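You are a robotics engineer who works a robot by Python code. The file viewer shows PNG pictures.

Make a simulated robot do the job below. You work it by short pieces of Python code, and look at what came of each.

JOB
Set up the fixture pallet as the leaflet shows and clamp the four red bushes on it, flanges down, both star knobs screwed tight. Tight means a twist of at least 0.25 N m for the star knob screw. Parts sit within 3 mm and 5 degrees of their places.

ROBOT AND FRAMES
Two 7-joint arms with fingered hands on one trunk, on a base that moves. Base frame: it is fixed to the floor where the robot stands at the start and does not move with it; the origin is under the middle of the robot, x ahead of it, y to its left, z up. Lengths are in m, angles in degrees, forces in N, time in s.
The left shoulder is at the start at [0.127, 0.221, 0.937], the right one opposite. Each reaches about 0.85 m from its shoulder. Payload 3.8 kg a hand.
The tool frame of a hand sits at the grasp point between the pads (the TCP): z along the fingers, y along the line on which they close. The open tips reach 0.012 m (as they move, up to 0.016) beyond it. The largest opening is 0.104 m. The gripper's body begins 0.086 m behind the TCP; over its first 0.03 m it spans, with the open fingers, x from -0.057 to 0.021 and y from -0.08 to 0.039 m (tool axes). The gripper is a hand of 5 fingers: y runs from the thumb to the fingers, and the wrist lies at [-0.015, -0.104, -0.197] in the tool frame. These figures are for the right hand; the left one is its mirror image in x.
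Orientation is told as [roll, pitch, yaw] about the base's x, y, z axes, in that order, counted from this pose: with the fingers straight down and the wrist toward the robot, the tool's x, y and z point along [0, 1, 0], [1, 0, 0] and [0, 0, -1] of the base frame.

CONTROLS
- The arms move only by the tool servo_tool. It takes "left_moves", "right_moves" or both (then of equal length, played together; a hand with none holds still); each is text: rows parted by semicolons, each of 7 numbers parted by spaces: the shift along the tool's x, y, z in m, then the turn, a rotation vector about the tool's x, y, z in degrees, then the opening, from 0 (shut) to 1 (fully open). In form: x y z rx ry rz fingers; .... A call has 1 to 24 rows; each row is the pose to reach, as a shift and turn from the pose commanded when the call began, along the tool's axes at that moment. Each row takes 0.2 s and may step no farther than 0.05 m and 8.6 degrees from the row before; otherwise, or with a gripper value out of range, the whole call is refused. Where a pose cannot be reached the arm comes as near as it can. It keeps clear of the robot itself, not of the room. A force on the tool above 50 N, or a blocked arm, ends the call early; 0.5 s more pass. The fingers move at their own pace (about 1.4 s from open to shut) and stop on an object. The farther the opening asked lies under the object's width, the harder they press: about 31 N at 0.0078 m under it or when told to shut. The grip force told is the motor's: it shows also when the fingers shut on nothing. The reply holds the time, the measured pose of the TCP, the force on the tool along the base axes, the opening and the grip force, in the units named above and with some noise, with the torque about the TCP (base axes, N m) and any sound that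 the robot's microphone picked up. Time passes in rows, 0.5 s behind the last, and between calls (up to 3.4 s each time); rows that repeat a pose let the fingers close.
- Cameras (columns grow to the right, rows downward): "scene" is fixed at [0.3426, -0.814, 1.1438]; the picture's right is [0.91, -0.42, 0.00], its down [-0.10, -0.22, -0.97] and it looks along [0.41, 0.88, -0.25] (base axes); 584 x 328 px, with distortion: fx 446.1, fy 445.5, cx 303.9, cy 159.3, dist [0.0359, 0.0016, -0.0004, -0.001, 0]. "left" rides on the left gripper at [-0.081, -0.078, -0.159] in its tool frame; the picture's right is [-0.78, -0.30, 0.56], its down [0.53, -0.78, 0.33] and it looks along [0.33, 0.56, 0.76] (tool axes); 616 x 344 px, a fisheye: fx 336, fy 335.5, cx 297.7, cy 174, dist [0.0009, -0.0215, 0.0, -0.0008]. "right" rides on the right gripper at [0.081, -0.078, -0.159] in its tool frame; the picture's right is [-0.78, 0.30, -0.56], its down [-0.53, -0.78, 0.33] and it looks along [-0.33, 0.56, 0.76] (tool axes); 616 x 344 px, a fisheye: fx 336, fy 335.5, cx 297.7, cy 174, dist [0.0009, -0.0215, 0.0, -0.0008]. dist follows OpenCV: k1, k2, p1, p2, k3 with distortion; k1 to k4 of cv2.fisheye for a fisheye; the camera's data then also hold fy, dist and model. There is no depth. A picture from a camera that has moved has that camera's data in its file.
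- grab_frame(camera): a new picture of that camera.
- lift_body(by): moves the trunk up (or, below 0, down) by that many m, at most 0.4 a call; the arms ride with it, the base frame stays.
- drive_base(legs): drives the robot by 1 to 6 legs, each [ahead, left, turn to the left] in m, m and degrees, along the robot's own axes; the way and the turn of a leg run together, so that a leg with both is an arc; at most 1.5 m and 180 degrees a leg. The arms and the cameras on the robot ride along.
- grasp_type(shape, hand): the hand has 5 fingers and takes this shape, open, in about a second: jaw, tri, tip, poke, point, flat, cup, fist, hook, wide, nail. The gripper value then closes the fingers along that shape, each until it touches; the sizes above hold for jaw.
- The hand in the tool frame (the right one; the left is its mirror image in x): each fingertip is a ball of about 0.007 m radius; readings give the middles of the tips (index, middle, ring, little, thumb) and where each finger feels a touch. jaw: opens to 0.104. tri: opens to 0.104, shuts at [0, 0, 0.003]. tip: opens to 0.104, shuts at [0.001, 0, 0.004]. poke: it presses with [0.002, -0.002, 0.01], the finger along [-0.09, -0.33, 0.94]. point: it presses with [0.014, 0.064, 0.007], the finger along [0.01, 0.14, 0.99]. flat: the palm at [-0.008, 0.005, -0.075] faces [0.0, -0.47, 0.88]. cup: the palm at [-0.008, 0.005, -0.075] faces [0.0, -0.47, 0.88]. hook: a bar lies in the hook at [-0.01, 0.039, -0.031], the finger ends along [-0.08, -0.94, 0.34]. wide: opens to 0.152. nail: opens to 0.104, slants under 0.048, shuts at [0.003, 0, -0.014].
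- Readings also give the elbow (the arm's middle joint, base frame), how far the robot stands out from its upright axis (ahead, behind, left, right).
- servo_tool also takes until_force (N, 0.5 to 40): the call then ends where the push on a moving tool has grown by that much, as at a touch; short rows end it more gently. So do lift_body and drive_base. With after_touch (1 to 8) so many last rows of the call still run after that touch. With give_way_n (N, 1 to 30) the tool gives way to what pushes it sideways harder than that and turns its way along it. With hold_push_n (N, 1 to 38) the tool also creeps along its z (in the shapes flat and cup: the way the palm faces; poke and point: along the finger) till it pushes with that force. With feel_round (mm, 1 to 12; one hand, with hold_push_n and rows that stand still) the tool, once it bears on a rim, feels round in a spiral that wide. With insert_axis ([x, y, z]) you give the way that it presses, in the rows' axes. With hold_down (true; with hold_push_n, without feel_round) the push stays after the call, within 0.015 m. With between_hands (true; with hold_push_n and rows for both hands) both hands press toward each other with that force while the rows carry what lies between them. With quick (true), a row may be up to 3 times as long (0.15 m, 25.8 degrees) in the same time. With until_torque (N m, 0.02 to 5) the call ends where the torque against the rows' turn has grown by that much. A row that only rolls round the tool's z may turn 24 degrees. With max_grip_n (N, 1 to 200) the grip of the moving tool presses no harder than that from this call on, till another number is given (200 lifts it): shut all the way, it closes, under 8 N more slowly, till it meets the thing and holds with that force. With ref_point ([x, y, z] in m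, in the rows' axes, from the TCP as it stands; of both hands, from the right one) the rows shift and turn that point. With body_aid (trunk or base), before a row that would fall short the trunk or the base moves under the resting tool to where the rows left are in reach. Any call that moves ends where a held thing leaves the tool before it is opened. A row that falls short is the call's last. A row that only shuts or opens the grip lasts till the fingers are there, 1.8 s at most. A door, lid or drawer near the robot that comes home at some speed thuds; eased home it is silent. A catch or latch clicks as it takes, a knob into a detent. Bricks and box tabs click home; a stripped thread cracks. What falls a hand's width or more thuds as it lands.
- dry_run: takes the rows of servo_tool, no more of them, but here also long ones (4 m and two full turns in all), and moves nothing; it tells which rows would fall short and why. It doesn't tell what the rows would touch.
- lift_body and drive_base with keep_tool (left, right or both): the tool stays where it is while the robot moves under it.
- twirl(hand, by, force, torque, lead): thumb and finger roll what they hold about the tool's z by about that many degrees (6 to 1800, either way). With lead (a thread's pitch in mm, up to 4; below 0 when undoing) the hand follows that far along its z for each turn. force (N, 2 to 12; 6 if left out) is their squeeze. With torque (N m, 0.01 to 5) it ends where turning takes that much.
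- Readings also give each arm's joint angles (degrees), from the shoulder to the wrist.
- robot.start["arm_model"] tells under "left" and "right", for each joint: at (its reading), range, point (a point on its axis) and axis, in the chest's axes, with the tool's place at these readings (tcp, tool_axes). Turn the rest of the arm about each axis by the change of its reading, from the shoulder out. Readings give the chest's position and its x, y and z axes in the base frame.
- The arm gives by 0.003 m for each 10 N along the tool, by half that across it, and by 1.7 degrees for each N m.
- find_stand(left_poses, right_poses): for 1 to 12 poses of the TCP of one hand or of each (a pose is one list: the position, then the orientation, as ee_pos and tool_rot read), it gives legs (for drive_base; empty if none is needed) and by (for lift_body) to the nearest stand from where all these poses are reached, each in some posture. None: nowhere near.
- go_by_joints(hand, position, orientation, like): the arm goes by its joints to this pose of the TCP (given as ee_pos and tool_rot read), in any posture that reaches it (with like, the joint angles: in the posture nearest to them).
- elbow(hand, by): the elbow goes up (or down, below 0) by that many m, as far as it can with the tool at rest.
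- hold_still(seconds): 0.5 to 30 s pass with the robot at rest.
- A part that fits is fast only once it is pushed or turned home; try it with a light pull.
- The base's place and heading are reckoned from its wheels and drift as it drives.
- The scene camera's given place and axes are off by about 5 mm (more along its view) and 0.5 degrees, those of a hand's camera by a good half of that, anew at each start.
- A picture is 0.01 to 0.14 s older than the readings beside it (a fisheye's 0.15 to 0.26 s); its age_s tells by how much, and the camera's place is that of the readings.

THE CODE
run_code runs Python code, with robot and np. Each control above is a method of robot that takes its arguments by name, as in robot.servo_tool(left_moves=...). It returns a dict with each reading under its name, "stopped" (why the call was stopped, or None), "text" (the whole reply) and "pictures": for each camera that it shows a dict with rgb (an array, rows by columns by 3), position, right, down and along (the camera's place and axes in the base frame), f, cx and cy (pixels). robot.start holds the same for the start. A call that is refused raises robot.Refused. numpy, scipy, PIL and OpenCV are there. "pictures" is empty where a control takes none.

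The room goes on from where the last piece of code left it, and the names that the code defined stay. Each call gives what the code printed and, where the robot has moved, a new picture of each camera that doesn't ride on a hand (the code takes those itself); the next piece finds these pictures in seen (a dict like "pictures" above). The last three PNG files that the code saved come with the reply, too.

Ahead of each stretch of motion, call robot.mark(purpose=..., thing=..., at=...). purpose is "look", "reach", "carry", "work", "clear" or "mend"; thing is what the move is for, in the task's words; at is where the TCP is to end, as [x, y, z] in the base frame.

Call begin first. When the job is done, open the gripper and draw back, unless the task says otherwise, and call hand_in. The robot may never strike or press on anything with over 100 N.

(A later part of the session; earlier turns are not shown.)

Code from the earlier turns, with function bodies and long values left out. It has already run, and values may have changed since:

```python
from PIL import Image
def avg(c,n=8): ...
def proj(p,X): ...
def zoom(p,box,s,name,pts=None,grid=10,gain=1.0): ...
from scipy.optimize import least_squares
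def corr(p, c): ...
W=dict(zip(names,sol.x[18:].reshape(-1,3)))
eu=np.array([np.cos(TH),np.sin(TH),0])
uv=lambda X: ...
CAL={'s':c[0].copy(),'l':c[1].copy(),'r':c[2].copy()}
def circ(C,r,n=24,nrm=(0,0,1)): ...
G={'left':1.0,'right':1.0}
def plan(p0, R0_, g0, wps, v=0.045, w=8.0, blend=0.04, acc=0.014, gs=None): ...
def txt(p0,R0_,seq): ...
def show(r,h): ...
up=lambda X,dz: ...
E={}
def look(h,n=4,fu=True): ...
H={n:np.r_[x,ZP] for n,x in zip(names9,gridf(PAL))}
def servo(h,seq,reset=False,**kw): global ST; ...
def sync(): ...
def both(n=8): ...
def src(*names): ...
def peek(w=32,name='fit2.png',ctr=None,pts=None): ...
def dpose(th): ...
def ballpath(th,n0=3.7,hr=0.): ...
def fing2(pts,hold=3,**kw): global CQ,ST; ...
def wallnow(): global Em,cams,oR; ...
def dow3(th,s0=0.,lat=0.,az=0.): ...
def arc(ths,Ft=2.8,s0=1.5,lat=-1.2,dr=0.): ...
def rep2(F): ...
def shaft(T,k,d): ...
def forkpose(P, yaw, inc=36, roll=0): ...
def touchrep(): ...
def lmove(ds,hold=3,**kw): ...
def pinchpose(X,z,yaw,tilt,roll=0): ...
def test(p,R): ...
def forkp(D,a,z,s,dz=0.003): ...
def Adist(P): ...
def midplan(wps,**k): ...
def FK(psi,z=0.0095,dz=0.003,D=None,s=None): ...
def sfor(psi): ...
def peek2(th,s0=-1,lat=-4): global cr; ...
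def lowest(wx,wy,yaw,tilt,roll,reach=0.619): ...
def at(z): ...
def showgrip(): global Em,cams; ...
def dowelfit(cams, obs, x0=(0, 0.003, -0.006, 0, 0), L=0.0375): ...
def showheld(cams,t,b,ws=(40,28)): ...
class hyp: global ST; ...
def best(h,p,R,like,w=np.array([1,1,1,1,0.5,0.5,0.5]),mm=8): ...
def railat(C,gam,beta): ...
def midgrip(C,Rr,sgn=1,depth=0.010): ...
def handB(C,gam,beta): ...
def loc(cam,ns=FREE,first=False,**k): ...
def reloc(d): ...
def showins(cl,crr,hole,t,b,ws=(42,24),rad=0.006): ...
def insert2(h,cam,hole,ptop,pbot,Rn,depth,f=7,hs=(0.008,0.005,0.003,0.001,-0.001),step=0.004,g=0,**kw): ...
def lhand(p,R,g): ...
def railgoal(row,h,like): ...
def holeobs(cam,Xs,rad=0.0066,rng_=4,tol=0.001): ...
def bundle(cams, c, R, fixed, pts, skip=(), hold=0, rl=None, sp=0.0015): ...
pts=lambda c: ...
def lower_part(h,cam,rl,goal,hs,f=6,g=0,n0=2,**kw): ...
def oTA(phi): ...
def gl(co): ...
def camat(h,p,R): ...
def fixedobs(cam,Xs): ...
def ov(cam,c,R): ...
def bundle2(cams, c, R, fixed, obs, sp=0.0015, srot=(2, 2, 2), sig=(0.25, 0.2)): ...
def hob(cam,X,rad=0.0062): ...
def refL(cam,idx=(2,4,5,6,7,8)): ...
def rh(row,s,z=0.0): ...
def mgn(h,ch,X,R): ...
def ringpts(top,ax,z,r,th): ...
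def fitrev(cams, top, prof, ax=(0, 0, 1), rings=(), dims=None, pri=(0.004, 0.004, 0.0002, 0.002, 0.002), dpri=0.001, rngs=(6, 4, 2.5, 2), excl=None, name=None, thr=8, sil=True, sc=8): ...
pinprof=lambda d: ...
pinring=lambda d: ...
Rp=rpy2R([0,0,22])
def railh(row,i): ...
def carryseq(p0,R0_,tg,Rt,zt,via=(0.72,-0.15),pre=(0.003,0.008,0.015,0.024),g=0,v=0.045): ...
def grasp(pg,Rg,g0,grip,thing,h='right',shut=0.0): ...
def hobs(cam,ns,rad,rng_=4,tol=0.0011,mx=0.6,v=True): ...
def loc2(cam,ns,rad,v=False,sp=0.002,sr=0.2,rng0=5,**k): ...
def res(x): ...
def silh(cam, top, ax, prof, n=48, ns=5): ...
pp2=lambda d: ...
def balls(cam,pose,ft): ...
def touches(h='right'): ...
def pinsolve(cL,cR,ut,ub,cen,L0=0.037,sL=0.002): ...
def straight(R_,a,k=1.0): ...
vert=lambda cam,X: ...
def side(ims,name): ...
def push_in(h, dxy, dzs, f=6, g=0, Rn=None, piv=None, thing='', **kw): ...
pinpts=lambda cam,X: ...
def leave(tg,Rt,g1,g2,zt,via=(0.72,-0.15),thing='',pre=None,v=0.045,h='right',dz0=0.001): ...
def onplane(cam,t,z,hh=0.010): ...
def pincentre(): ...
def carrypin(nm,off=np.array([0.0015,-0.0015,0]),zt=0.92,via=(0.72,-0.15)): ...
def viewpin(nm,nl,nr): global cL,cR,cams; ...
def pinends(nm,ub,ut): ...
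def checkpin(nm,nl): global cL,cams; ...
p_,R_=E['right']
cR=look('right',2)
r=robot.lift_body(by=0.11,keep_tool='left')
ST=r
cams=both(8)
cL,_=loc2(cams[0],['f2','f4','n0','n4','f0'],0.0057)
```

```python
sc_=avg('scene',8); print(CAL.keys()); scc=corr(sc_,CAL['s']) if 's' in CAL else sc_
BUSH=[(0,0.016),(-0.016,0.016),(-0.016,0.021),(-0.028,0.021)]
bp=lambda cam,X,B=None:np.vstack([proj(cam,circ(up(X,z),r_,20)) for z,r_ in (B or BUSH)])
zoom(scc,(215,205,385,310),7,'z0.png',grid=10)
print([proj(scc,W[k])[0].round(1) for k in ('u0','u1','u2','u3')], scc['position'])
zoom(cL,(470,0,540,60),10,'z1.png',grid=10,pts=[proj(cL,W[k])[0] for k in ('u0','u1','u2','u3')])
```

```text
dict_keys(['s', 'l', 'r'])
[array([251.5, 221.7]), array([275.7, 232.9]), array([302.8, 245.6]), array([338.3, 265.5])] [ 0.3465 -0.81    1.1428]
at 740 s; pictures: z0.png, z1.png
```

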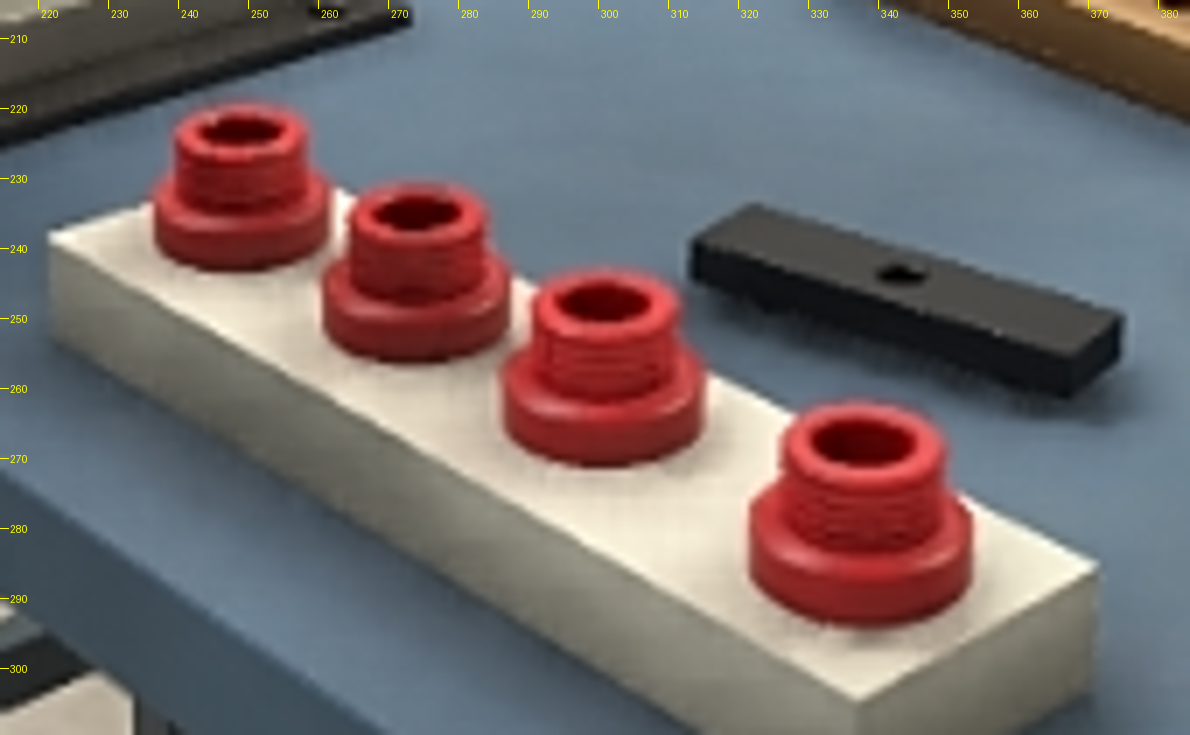

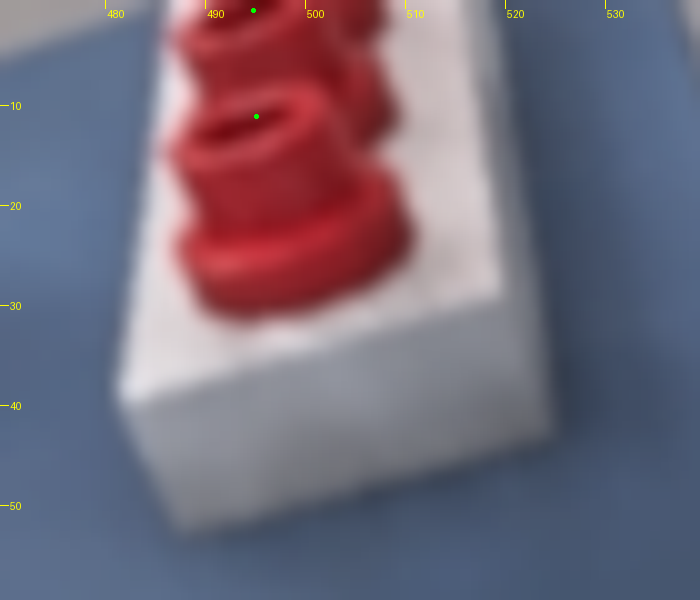

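```python
BUSH=[(-0.001,0.016),(-0.017,0.016),(-0.018,0.022),(-0.027,0.022)]; BR=[(0,0.0102)]
GB=np.array([0,0.001,0])
tg=up(W['u0'],0.024)-Rp@GB
sq=plan(*E['right'],G['right'],[(np.r_[tg[:2],0.90]+np.r_[eu[:2]*0.005,0],Rp,0.46),(tg,Rp,0.46)],v=0.045,blend=0.03)
d=robot.dry_run(right_moves=txt(*E['right'],sq))['text'].split('\n')[0]; print(len(sq),d)
if 'every row' in d:
    robot.mark(purpose="reach",thing="red bush",at=[float(x) for x in tg]); r=servo('right',sq,reset=True); print(ST['right_elbow'])
    cams=both(8); Image.fromarray(np.hstack([c_['rgb'] for c_ in cams]).astype(np.uint8)).resize((1848,516)).save('b.png')
    t1,a1,_=fitrev([cams[1]],W['u0'],BUSH,rings=BR,rngs=(6,4,2,1.5),name='fit.png')
```

```text
9 every row is in reach
t 742.7 right [ 0.5694 -0.1328  0.8768] [0.0, 0.0, 22.1] F [-0.6, -1.1, 0.2] T [-0.02, -0.04, -0.01] gap 0.0473 grip 0.0 q [-11.6, 49.6, -25.4, 128.7, 7.5, -64.0, 50.5] stopped: None
    right joints allow a turn about the tool's z of: [90.0, -230.0]
    meas-aim mm [-0.7 -0.3  0.2] deg [0.  0.  0.1] meas-chain [-0.7 -0.3  0.2]
[0.3294, -0.4796, 1.1006]
fitrev: shift [-0.5 -1.2 -7.2] tilt [-1.3  0. ] dims [] n 96 inl 80
at 743 s; pictures: scene, b.png, fit.png
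```

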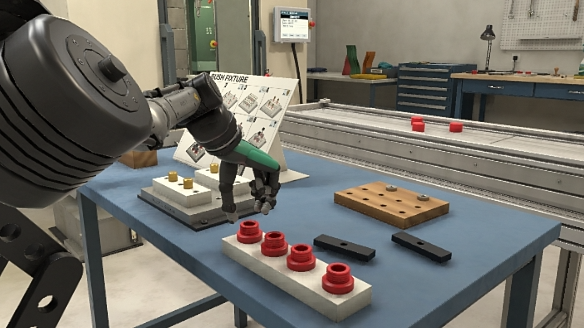

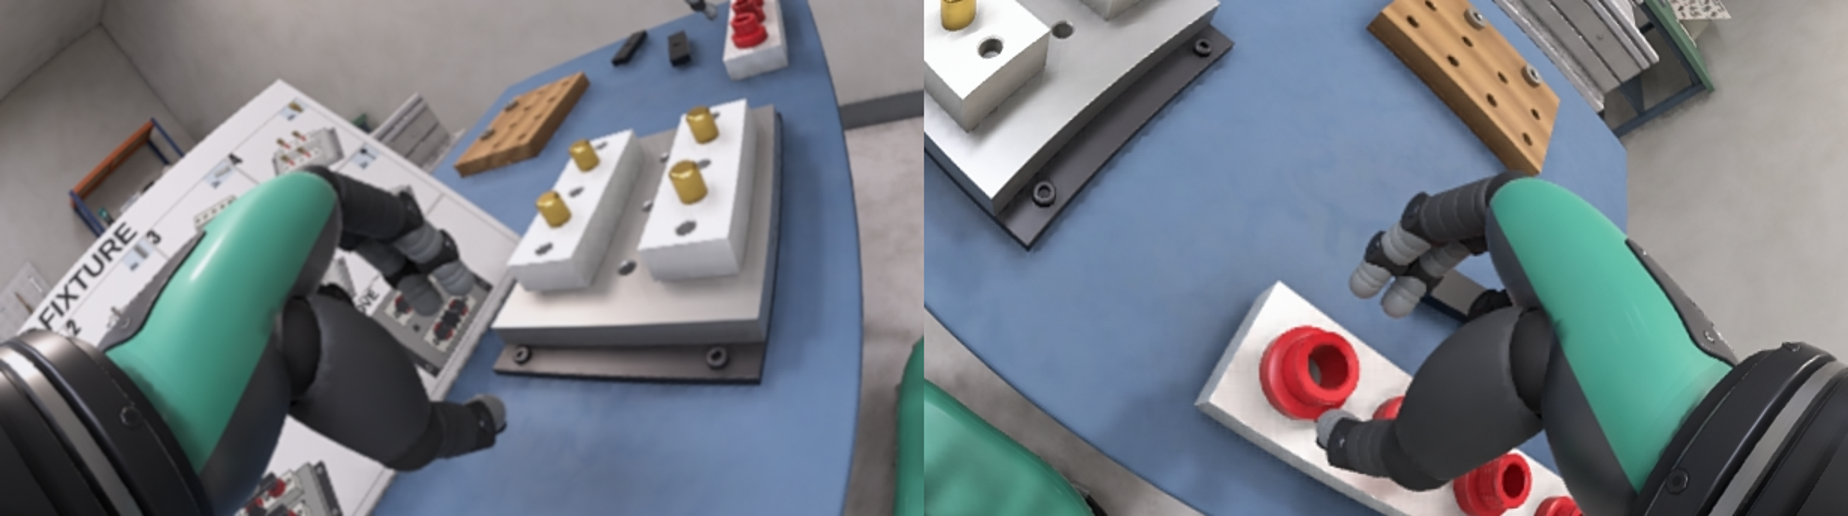

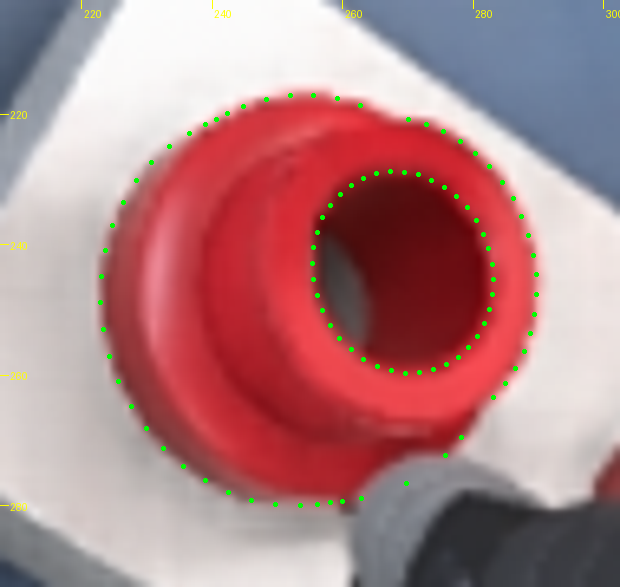

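```python
cL,_=loc2(cams[0],['f2','f4','n0','n4','f0'],0.0057); cR,ob=loc2(cams[1],['n0','h10'],0.0064,v=True)
bf=lambda d:[(-0.001,0.016+d[0]),(-0.017,0.016+d[0]),(-0.018+d[2],0.022+d[1]),(-0.027+d[3],0.022+d[1])]
for cr in (cams[1],cR):
    t1,a1,d1=fitrev([cL,cr],W['u0']+np.array([-0.004,0,-0.002]),bf,rings=lambda d:[(0,0.0102+d[4])],dims=5,pri=(0.004,0.004,0.004,0.002,0.002),rngs=(5,3,2,1.5),name='fit.png',sc=12); print(t1,(cr['tool'][1].T@(t1-cr['tool'][0])*1000).round(1))
```

```text
pnp: tool shift mm [-0.9  0.8 -1.7] rms px 0.02
pnp: tool shift mm [-0.4  0.  -2.5] rms px 0.32
no holes
fitrev: shift [-0.1  0.7  1.3] tilt [-0. -0.] dims [-0.05 -1.1   3.69  1.09 -0.42] n 170 inl 128
[ 0.5669 -0.1314  0.8519] [ 1.8 -1.7 24.4]
fitrev: shift [-0.1  0.7  1.3] tilt [-0. -0.] dims [-0.05 -1.1   3.69  1.09 -0.42] n 170 inl 128
[ 0.5669 -0.1314  0.8519] [ 1.8 -1.7 24.4]
at 743 s; pictures: fit.png
```

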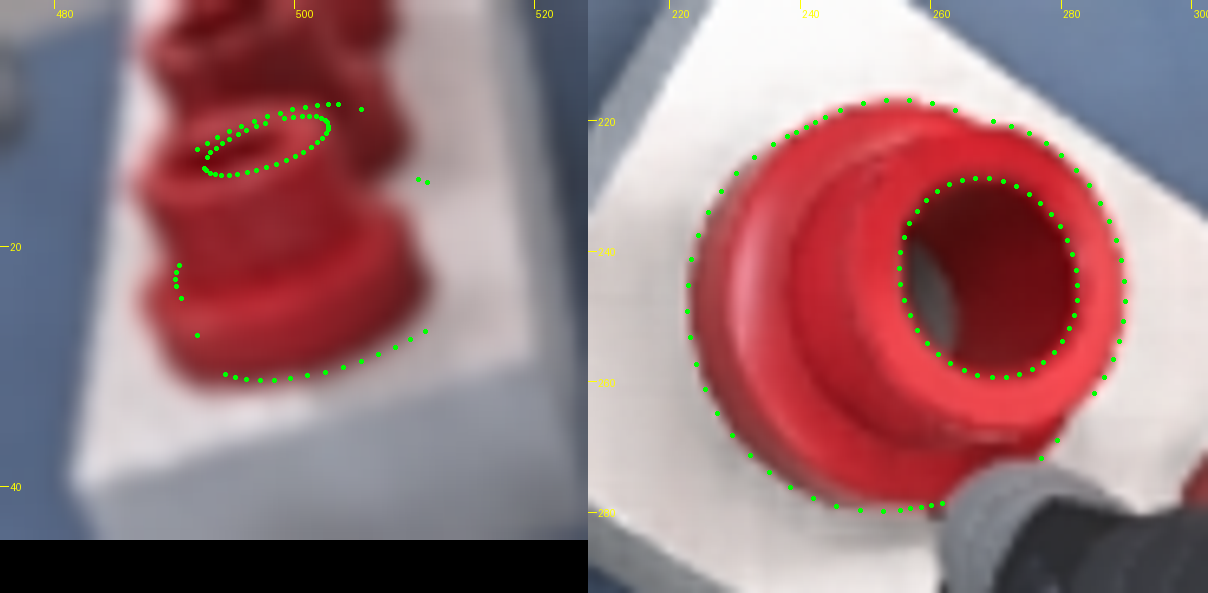

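```python
sc_=avg('scene',8); scc=corr(sc_,CAL['s']); ft=np.array(ST['right_fingertips'])[[0,1,4]]
t1r,a1,_=fitrev([cams[1]],t1,[(-0.001,0.016),(-0.017,0.016),(-0.017,0.0212),(-0.026,0.0212)],rings=[(0,0.0098)],rngs=(2,1.5))
zoom(scc,(210,185,290,255),12,'z0.png',grid=10,pts=np.vstack([balls(scc,cams[1]['tool'],ft),bp(scc,t1)]))
```

```text
fitrev: shift [ 0.6 -0.4 -1.3] tilt [-1.  0.] dims [] n 99 inl 88
at 743 s; pictures: z0.png
```

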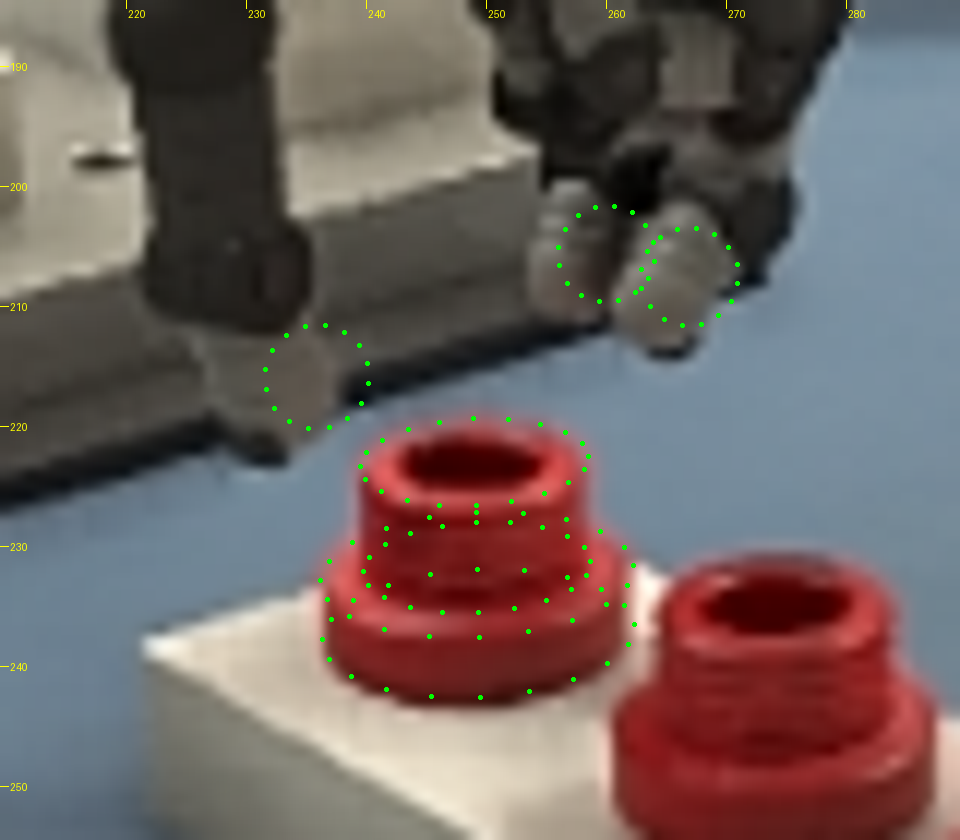

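```python
BUSH=[(-0.001,0.016),(-0.017,0.016),(-0.017,0.0212),(-0.026,0.0212)]; BR=[(0,0.0098)]
ZB=t1r[2]; dWu=t1r-W['u0']
r=grasp(up(t1r,-0.0035)-Rp@GB,Rp,0.46,12,'red bush'); tc=touches()
cR=look('right',6); p_,R_=cR['tool']
tb,ab,_=fitrev([cR],t1r,BUSH,rings=BR,rngs=(4,2,1.5),name='fit.png'); print('in tool',(R_.T@(tb-p_)*1000).round(1))
print(least_squares(lambda c:np.linalg.norm(tc[:,:2]-c,axis=1)-0.016,[0,0.001],x_scale=.001).x)
zoom(corr(avg('scene',4),CAL['s']),(210,185,290,255),10,'z0.png',grid=10)
```

```text
t 745.0 right [ 0.5666 -0.1332  0.8494] [0.3, 0.2, 21.9] F [0.8, 1.6, 3.0] T [0.03, -0.05, -0.01] gap 0.0302 grip 0.1 q [-12.4, 47.7, -27.0, 124.6, 4.9, -60.1, 50.7] stopped: None
    right_touch: [[0.0086, 0.0168, 0.0105], -, -, -, [0.0007, -0.0209, 0.0066]]
    right joints allow a turn about the tool's z of: [100.0, -230.0]
    meas-aim mm [-0.  -1.   2.3] deg [ 0.2  0.3 -0.1] meas-chain [-1. -1.  2.]
[[0.0096, 0.0183, 0.0036], [-0.0081, 0.0246, 0.0044], [-0.0248, -0.0071, -0.0549], [-0.0361, -0.0087, -0.0616], [-0.0001, -0.0256, 0.0031]]
fitrev: shift [-3.  -0.9  5.1] tilt [-0.1  0. ] dims [] n 95 inl 87
in tool [ 0.4 -2.3 -7.4]
[ 0.0046 -0.002 ]
at 745 s; pictures: scene, fit.png, z0.png
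```

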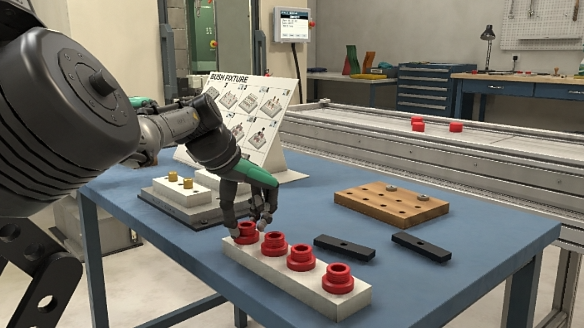

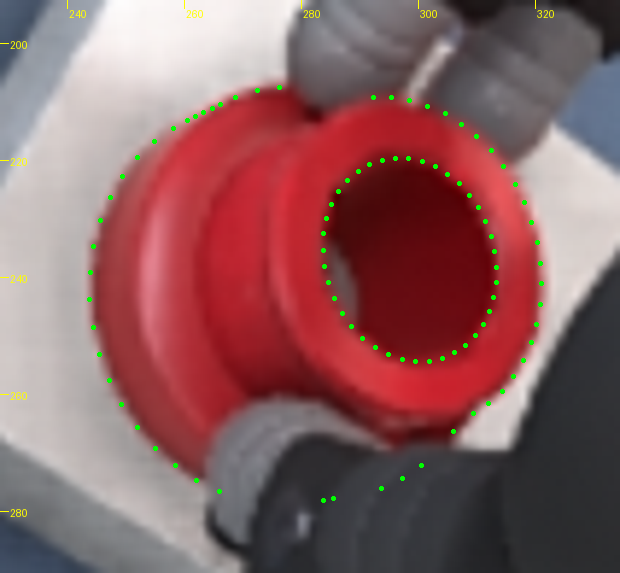

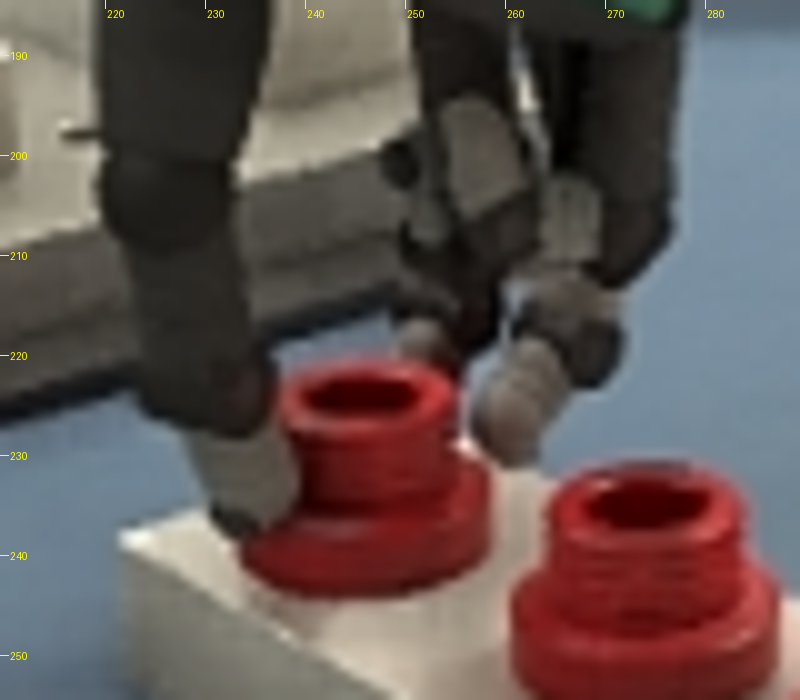

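```python
p_,R_=E['right']; q_=up(p_,0.0035)
r=servo('right',[(q_,R_,0)]*4,max_grip_n=12); print(ST['right_fingertips']); tc=touches()
cR=look('right',6); p_,R_=cR['tool']
tb,ab,_=fitrev([cR],tb,BUSH,rings=BR,rngs=(4,2,1.5),name='fit.png'); print('in tool',(R_.T@(tb-p_)*1000).round(1))
zoom(corr(avg('scene',4),CAL['s']),(210,185,290,255),10,'z0.png',grid=10)
```

```text
t 746.3 right [ 0.5674 -0.1334  0.8496] [0.1, 0.4, 21.9] F [0.0, 0.2, -0.7] T [0.0, -0.01, 0.0] gap 0.0247 grip 8.6 q [-12.5, 48.0, -26.8, 125.1, 5.2, -60.5, 50.7] stopped: None
    right_mean force: [0.13, -0.32, -0.4]
    right_touch: [[0.0046, 0.0181, 0.011], [-0.0075, 0.0126, 0.0031], -, -, [0.0002, -0.0187, 0.0044]]
    right joints allow a turn about the tool's z of: [100.0, -230.0]
    meas-aim mm [ 0.5 -1.1 -2.1] deg [-0.16  0.28 -0.08] meas-chain [-0.2 -1.2 -1.3]
[[0.0096, 0.0174, 0.0053], [-0.0089, 0.0193, 0.0031], [-0.0248, -0.0052, -0.0637], [-0.0354, -0.0071, -0.0688], [-0.0005, -0.0224, 0.0028]]
fitrev: shift [-0.  -1.2  1.3] tilt [-0.   1.6] dims [] n 97 inl 83
in tool [-0.3 -2.5 -5.7]
at 746 s; pictures: scene, fit.png, z0.png
```

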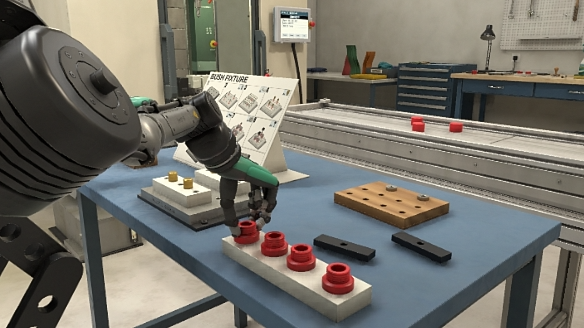

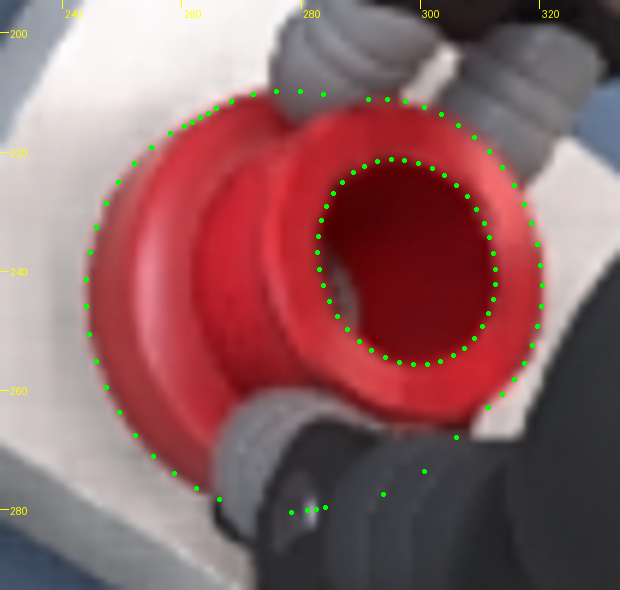

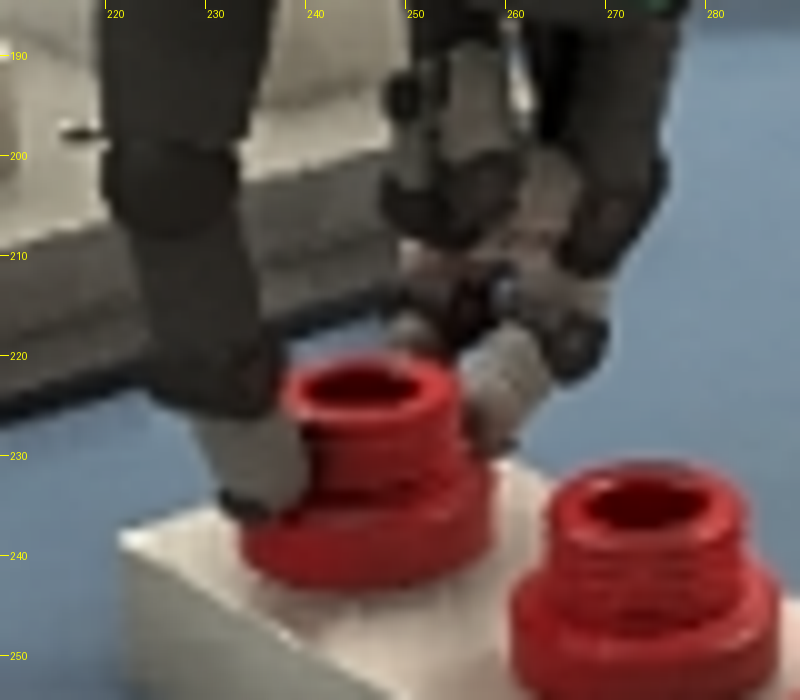

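```python
def carrybush(nm,tin,off=np.zeros(3),zt=0.915):
    p0,R0_=E['right']; tg=up(H[nm],0.0205+0.007+0.026)-Rp@tin+off
    sq=carryseq(p0,R0_,tg,Rp,zt,via=None,pre=(0.004,0.012)); d=robot.dry_run(right_moves=txt(*E['right'],sq))['text'].split('\n')[0]; print(len(sq),d)
    if 'every row' not in d: return False
    robot.mark(purpose="carry",thing="red bush",at=[float(x) for x in tg])
    r=servo('right',sq,reset=True); print(ST['right_fingertips'],uv(np.array(ST['right_elbow']))); return True
def viewbush(nm,tin,nl,nr):
    global cL,cR,cams
    cams=both(8); cL,_=loc2(cams[0],nl,0.0057); cR,_=loc2(cams[1],nr,0.0064,v=True); p_,R_=cR['tool']
    t,a,_=fitrev([cR],p_+R_@tin,BUSH,rings=BR,pri=(0.003,0.003,0.001,0.03,0.03),rngs=(4,2,1.5))
    t,a,_=fitrev([cL,cR],t,BUSH,ax=a,rings=BR,pri=(0.003,0.003,0.003,0.05,0.05),rngs=(3,2,1.5),name='fit.png',sc=10)
    b=t-a*0.026; print('top in tool',(R_.T@(t-p_)*1000).round(1),'tilt',np.degrees(a[:2]).round(1),'bottom - pin top',((b-up(H[nm],0.0205))*1000).round(1))
    Image.fromarray(np.hstack([c_['rgb'] for c_ in cams]).astype(np.uint8)).resize((1848,516)).save('b.png'); return t,a,b
tin=R_.T@(tb-p_)
if carrybush('f3',tin): t1,a1,b1=viewbush('f3',tin,['f0','f4','n0','n4'],['f4','h12','h11','f0','n4'])
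```

```text
13 every row is in reach
t 749.4 right [0.6008 0.204  0.9003] [0.1, 0.3, 22.0] F [0.2, 0.0, -0.2] T [0.0, -0.01, 0.02] gap 0.0254 grip 7.5 q [40.1, -1.3, -59.4, 74.7, 1.4, -76.9, 58.9] stopped: None
    right_touch: [[0.0061, 0.018, 0.0111], [-0.0074, 0.0141, 0.0029], -, -, [0.0003, -0.0186, 0.0044]]
    right joints allow a turn about the tool's z of: [30.0, -110.0]
    meas-aim mm [-0.3  2.   0.4] deg [-0.02  0.32 -0.  ] meas-chain [-0.8  1.5  0.6]
[[0.0096, 0.0174, 0.0053], [-0.0089, 0.0193, 0.0031], [-0.0251, -0.0049, -0.0653], [-0.0358, -0.0051, -0.07], [-0.0004, -0.0229, 0.0021]] [ 0.3645 -0.2909  1.0838]
pnp: tool shift mm [-1.1  1.1 -2.1] rms px 0.03
pnp: tool shift mm [-0.  -0.2 -3.4] rms px 0.17
pnp: tool shift mm [-0.3 -1.4  0.4] rms px 0.18
   f4 [-0.1  0.2] 6.5 0.24 40 
   h12 [ 0.  -0.1] 6.5 0.21 40 
   f0 [-1.   1.5] 6.6 0.15 21 x
pnp: tool shift mm [-0.2 -1.4  0.3] rms px 0.17
fitrev: shift [1.  0.5 0.2] tilt [1.2 3.4] dims [] n 93 inl 82
fitrev: shift [ 2.5 -1.2 -4.1] tilt [-1.   0.5] dims [] n 198 inl 124
top in tool [-2.2  0.4 -1.7] tilt [0.2 3.9] bottom - pin top [ 2.5 -1.7  3.6]
at 749 s; pictures: scene, fit.png, b.png
```

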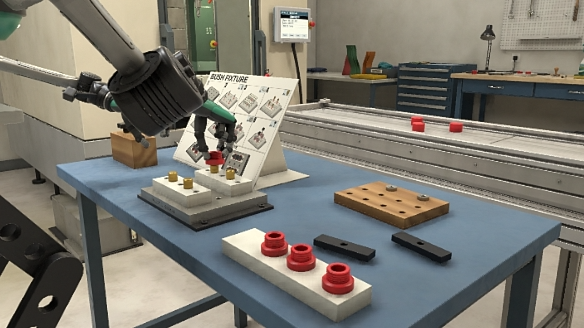

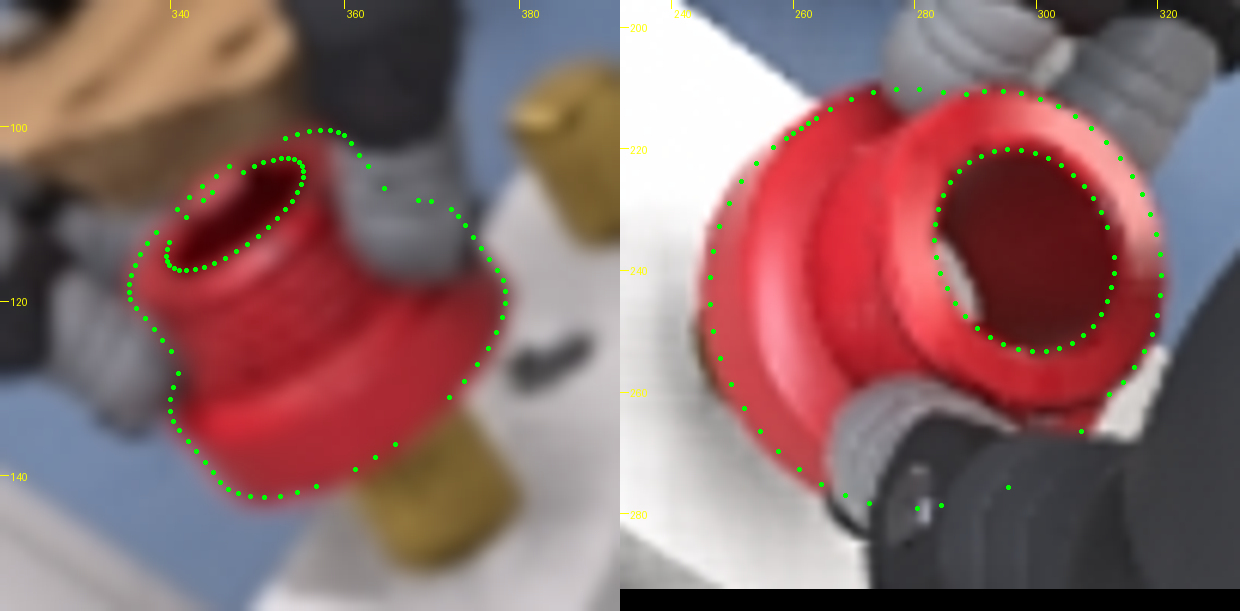

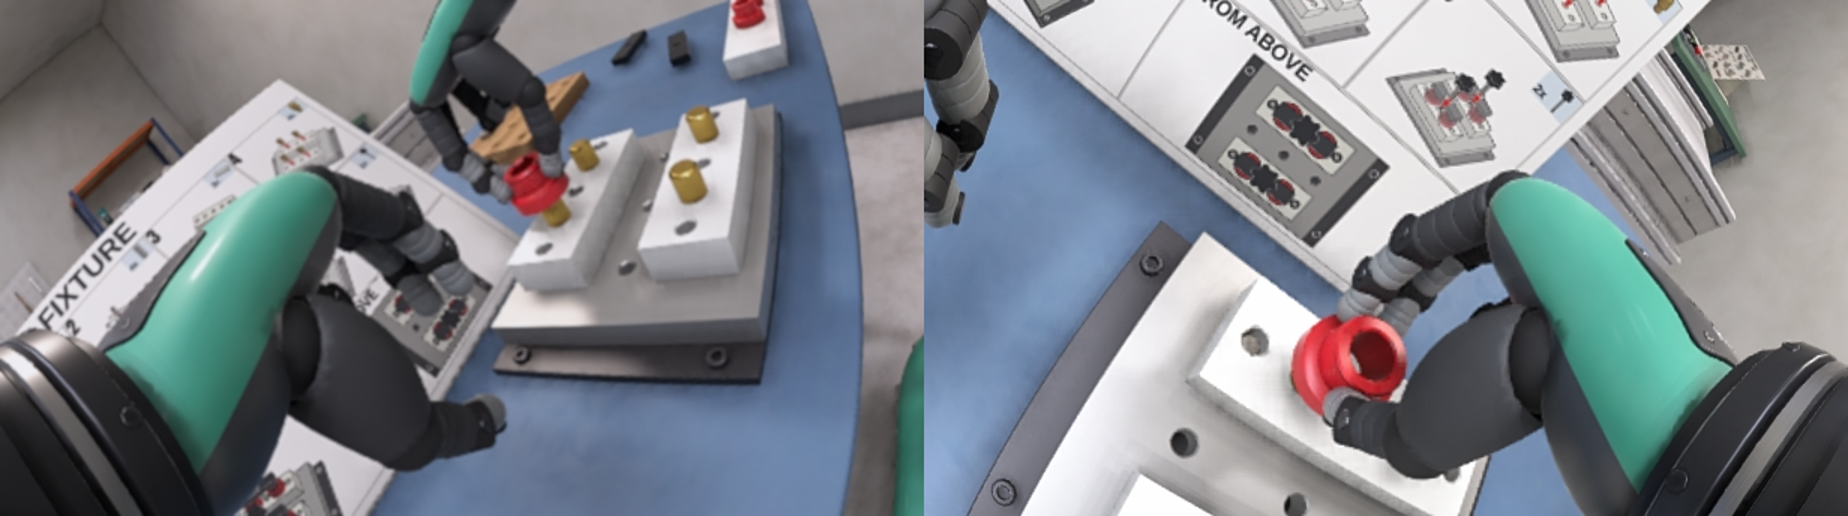

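```python
bf=lambda d:[(-0.001,0.0165+d[0]),(-0.017,0.0165+d[0]),(-0.0175+d[2],0.022+d[1]),(-0.027+d[3],0.022+d[1])]
t1,a1,d1=fitrev([cL,cR],t1,bf,ax=a1,rings=lambda d:[(0,0.0102+d[4])],dims=5,dpri=0.0008,pri=(0.003,0.003,0.003,0.05,0.05),rngs=(3,2,1.5,1.5),name='fit.png',sc=10)
p_,R_=cR['tool']; b1=t1-a1*(0.027-d1[3]); print('top in tool',(R_.T@(t1-p_)*1000).round(1),'tilt',np.degrees(a1[:2]).round(1),'bottom - pin top',((b1-up(H['f3'],0.0205))*1000).round(1))
```

```text
fitrev: shift [ 0.3 -0.1 -0.2] tilt [0.9 0.6] dims [-0.31  0.07 -0.46  0.53 -0.22] n 202 inl 151
top in tool [-2.5  0.7 -1.5] tilt [1.2 4.5] bottom - pin top [ 2.4 -2.2  3. ]
at 749 s; pictures: fit.png
```

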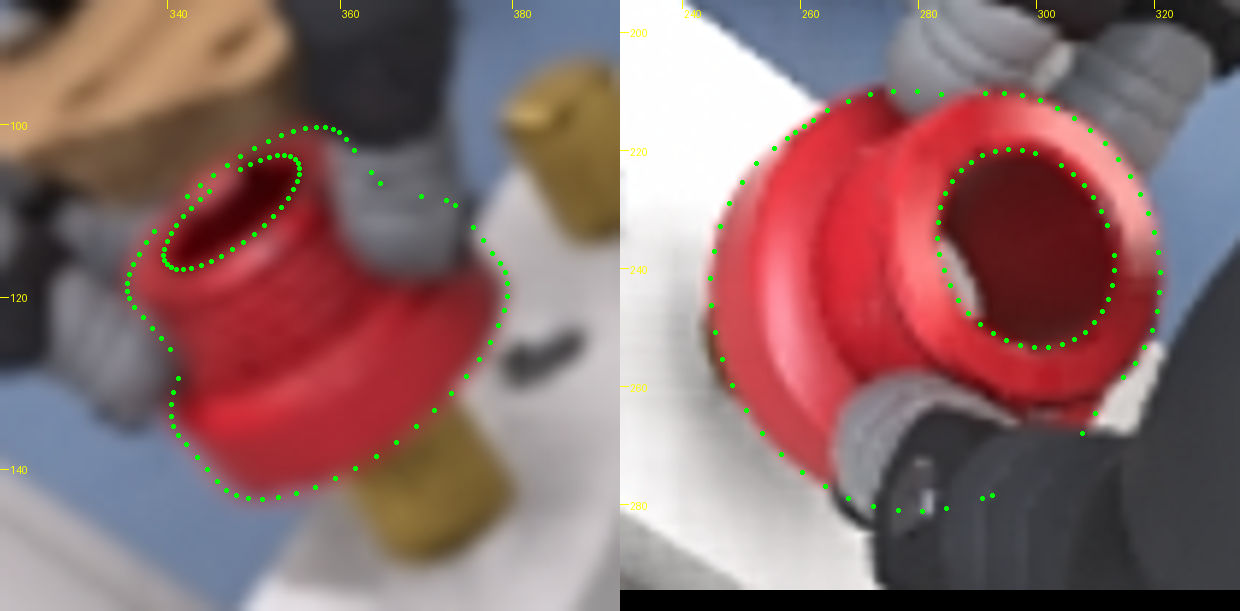

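```python
BUSH=[(-0.001,0.016),(-0.017,0.016),(-0.0175,0.0218),(-0.0265,0.0218)]; BR=[(0,0.0100)]
p_,R_=E['right']; piv=cR['tool'][1].T@(b1-cR['tool'][0]); Rv=straight(R_,a1,0.7)
r=push_in('right',np.array([-0.002,0.002]),(0.0,0.002,0.005,0.009,0.014,0.019,0.023,0.027),f=6,Rn=Rv,piv=piv,thing='red bush')
bushpts=lambda cam,X:np.vstack([proj(cam,circ(up(X,0.0265+z),r_,20)) for z,r_ in BUSH[:1]+BUSH[3:]])
def checkbush(nm,nl):
    global cams,cL
    cams=both(6); cL,obL=loc2(cams[0],nl,0.0057); u_=proj(cL,up(H[nm],0.015))[0].astype(int)
    side([zoom(cL,(u_[0]-40,u_[1]-40,u_[0]+40,u_[1]+40),9,'z0.png',pts=bushpts(cL,H[nm]),grid=10),zoom(cams[1],(230,195,330,290),7.5,'z0.png',grid=10)],'z0.png')
checkbush('f3',['f0','f4','n0','n4'])
```

```text
t 751.8 right [0.5948 0.2063 0.8807] [2.9, -2.0, 22.5] F [-2.8, 5.2, 1.4] T [-0.17, -0.06, -0.02] gap 0.0172 grip 11.8 q [37.0, 0.1, -60.0, 75.2, -1.4, -71.3, 61.7] stopped: stopped in row 8 (right hand): the force on the tool changed by as much as was asked; the commanded pose now lies on the row's line, as far along as the tool got
    right_touch: [[0.0048, 0.0049, 0.008], [-0.0074, 0.0163, 0.0044], -, -, [0.0002, -0.0123, 0.0048]]
    right joints allow a turn about the tool's z of: [30.0, -110.0]
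    stopped in row 8 (right hand): the force on the tool changed by as much as was asked; the commanded pose now lies on the row's line, as far along as the tool got
    meas-aim mm [-3.3  1.6  7.4] deg [ 0.25 -0.13  0.29] meas-chain None
went down mm 19.47680347692282
pnp: tool shift mm [ 0.3  1.7 -1.3] rms px 0.23
pnp: tool shift mm [ 0.2  1.6 -1.2] rms px 0.2
at 752 s; pictures: scene, z0.png
```

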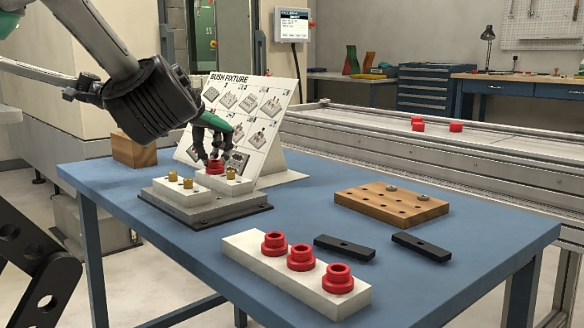

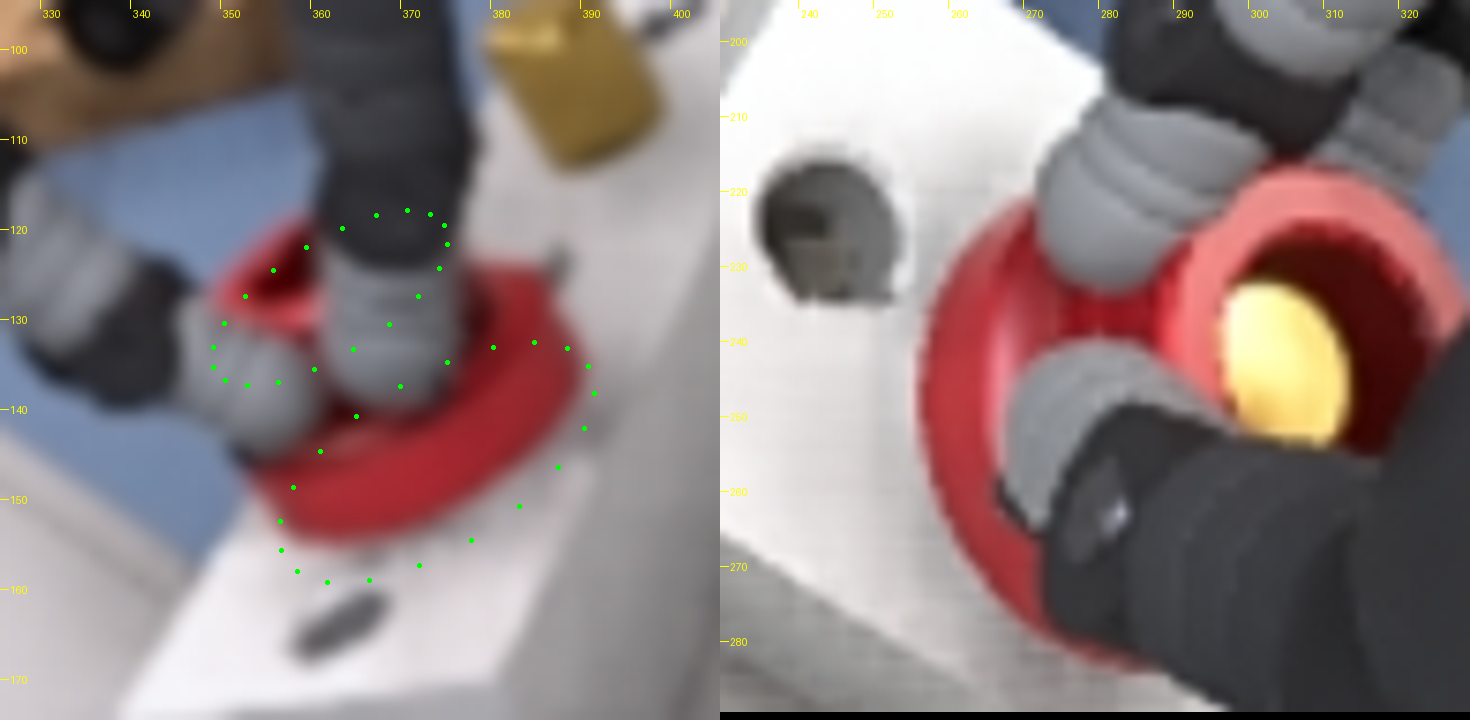

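```python
ZB=0.8555
for k in ('u1','u2','u3'): W[k]=np.r_[W[k][:2]+np.array([-0.006,0.0]),ZB]
p_,R_=E['right']
r=leave(up(W['u1'],0.024)-Rp@GB,Rp,0.48,0.46,0.915,via=None,thing='red bush',pre=[(p_,R_,0.48),(up(p_,0.001),R_,0.48),(up(p_,0.005),R_,0.48)])
checkbush('f3',['f0','f4','n0','n4'])
t1,a1,_=fitrev([cams[1]],W['u1'],BUSH,rings=BR,rngs=(6,4,2,1.5),name='fit.png'); t2=onplane(cams[1],t1,ZB,0.013); p_,R_=cams[1]['tool']; print(t1,t2,(R_.T@(t2-p_)*1000).round(1))
```

```text
t 756.9 right [ 0.5834 -0.1978  0.8819] [-0.3, 0.5, 21.8] F [0.6, -0.4, 0.1] T [-0.01, -0.01, 0.0] gap 0.0481 grip 0.1 q [-5.1, 76.6, -35.9, 129.5, 13.4, -50.7, 70.2] stopped: None
    right joints allow a turn about the tool's z of: [100.0, -30.0]
    meas-aim mm [-0.7 -5.2  2.4] deg [-0.46  0.35 -0.2 ] meas-chain [-0.7 -5.2  2.4]
pnp: tool shift mm [-1.5  2.5 -1. ] rms px 0.16
pnp: tool shift mm [-1.5  2.4 -0.7] rms px 0.19
fitrev: shift [ 7.3 -2.7 -4.4] tilt [-1.3  0. ] dims [] n 98 inl 84
[ 0.5924 -0.1949  0.8511] [ 0.59   -0.1939  0.8555] [ 0.9  6.5 25.1]
at 757 s; pictures: scene, z0.png, fit.png
```

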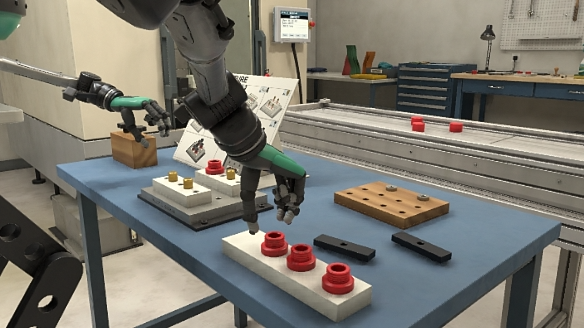

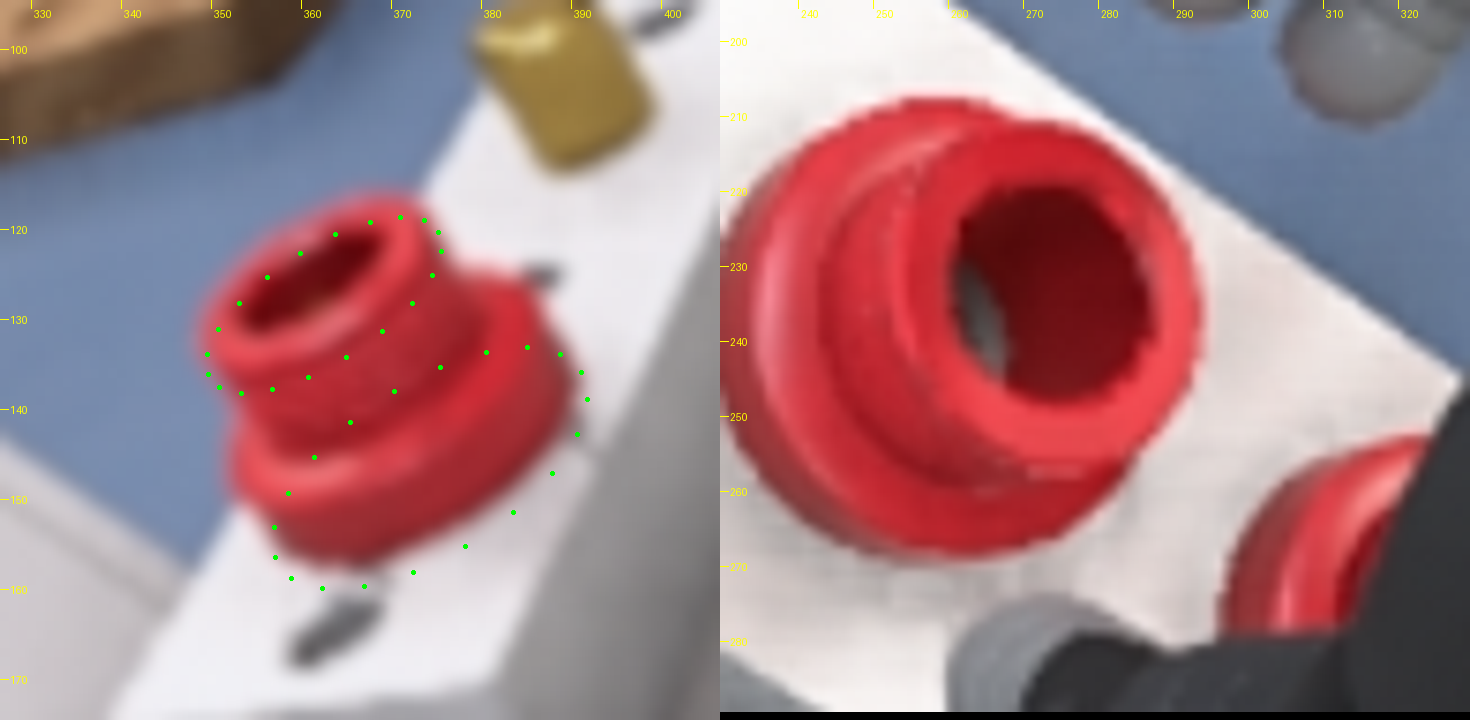

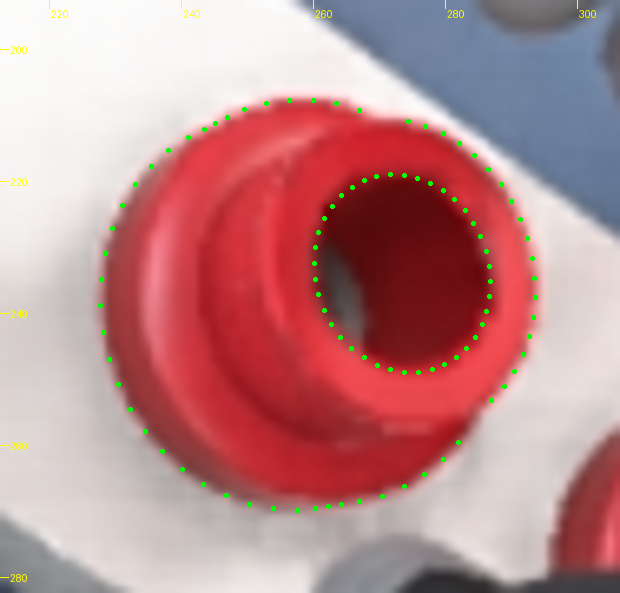

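```python
B22=[(-0.001,0.016),(-0.017,0.016),(-0.018,0.022),(-0.027,0.022)]
for z0 in (0.846,0.856):
    t1,a1,_=fitrev([cams[1]],onplane(cams[1],t2,z0,0.013),B22,rings=[(0,0.0102)],pri=(0.004,0.004,0.02,0.002,0.002),rngs=(3,2,1.5)); print((R_.T@(t1-p_)*1000).round(1))
sc_=corr(avg('scene',8),CAL['s']); ft=np.array(ST['right_fingertips'])[[0,1,4]]
zoom(sc_,(235,195,315,265),12,'z0.png',grid=10,pts=np.vstack([balls(sc_,cams[1]['tool'],ft),proj(sc_,circ(t2,0.0098,16))]))
```

```text
fitrev: shift [-1.7  0.7  3.5] tilt [-1.2  0.1] dims [] n 99 inl 87
[-1.8  9.2 31.1]
fitrev: shift [ 3.7 -1.5 -6.4] tilt [-1.2  0.1] dims [] n 99 inl 84
[-1.7  9.1 31. ]
at 757 s; pictures: z0.png
```

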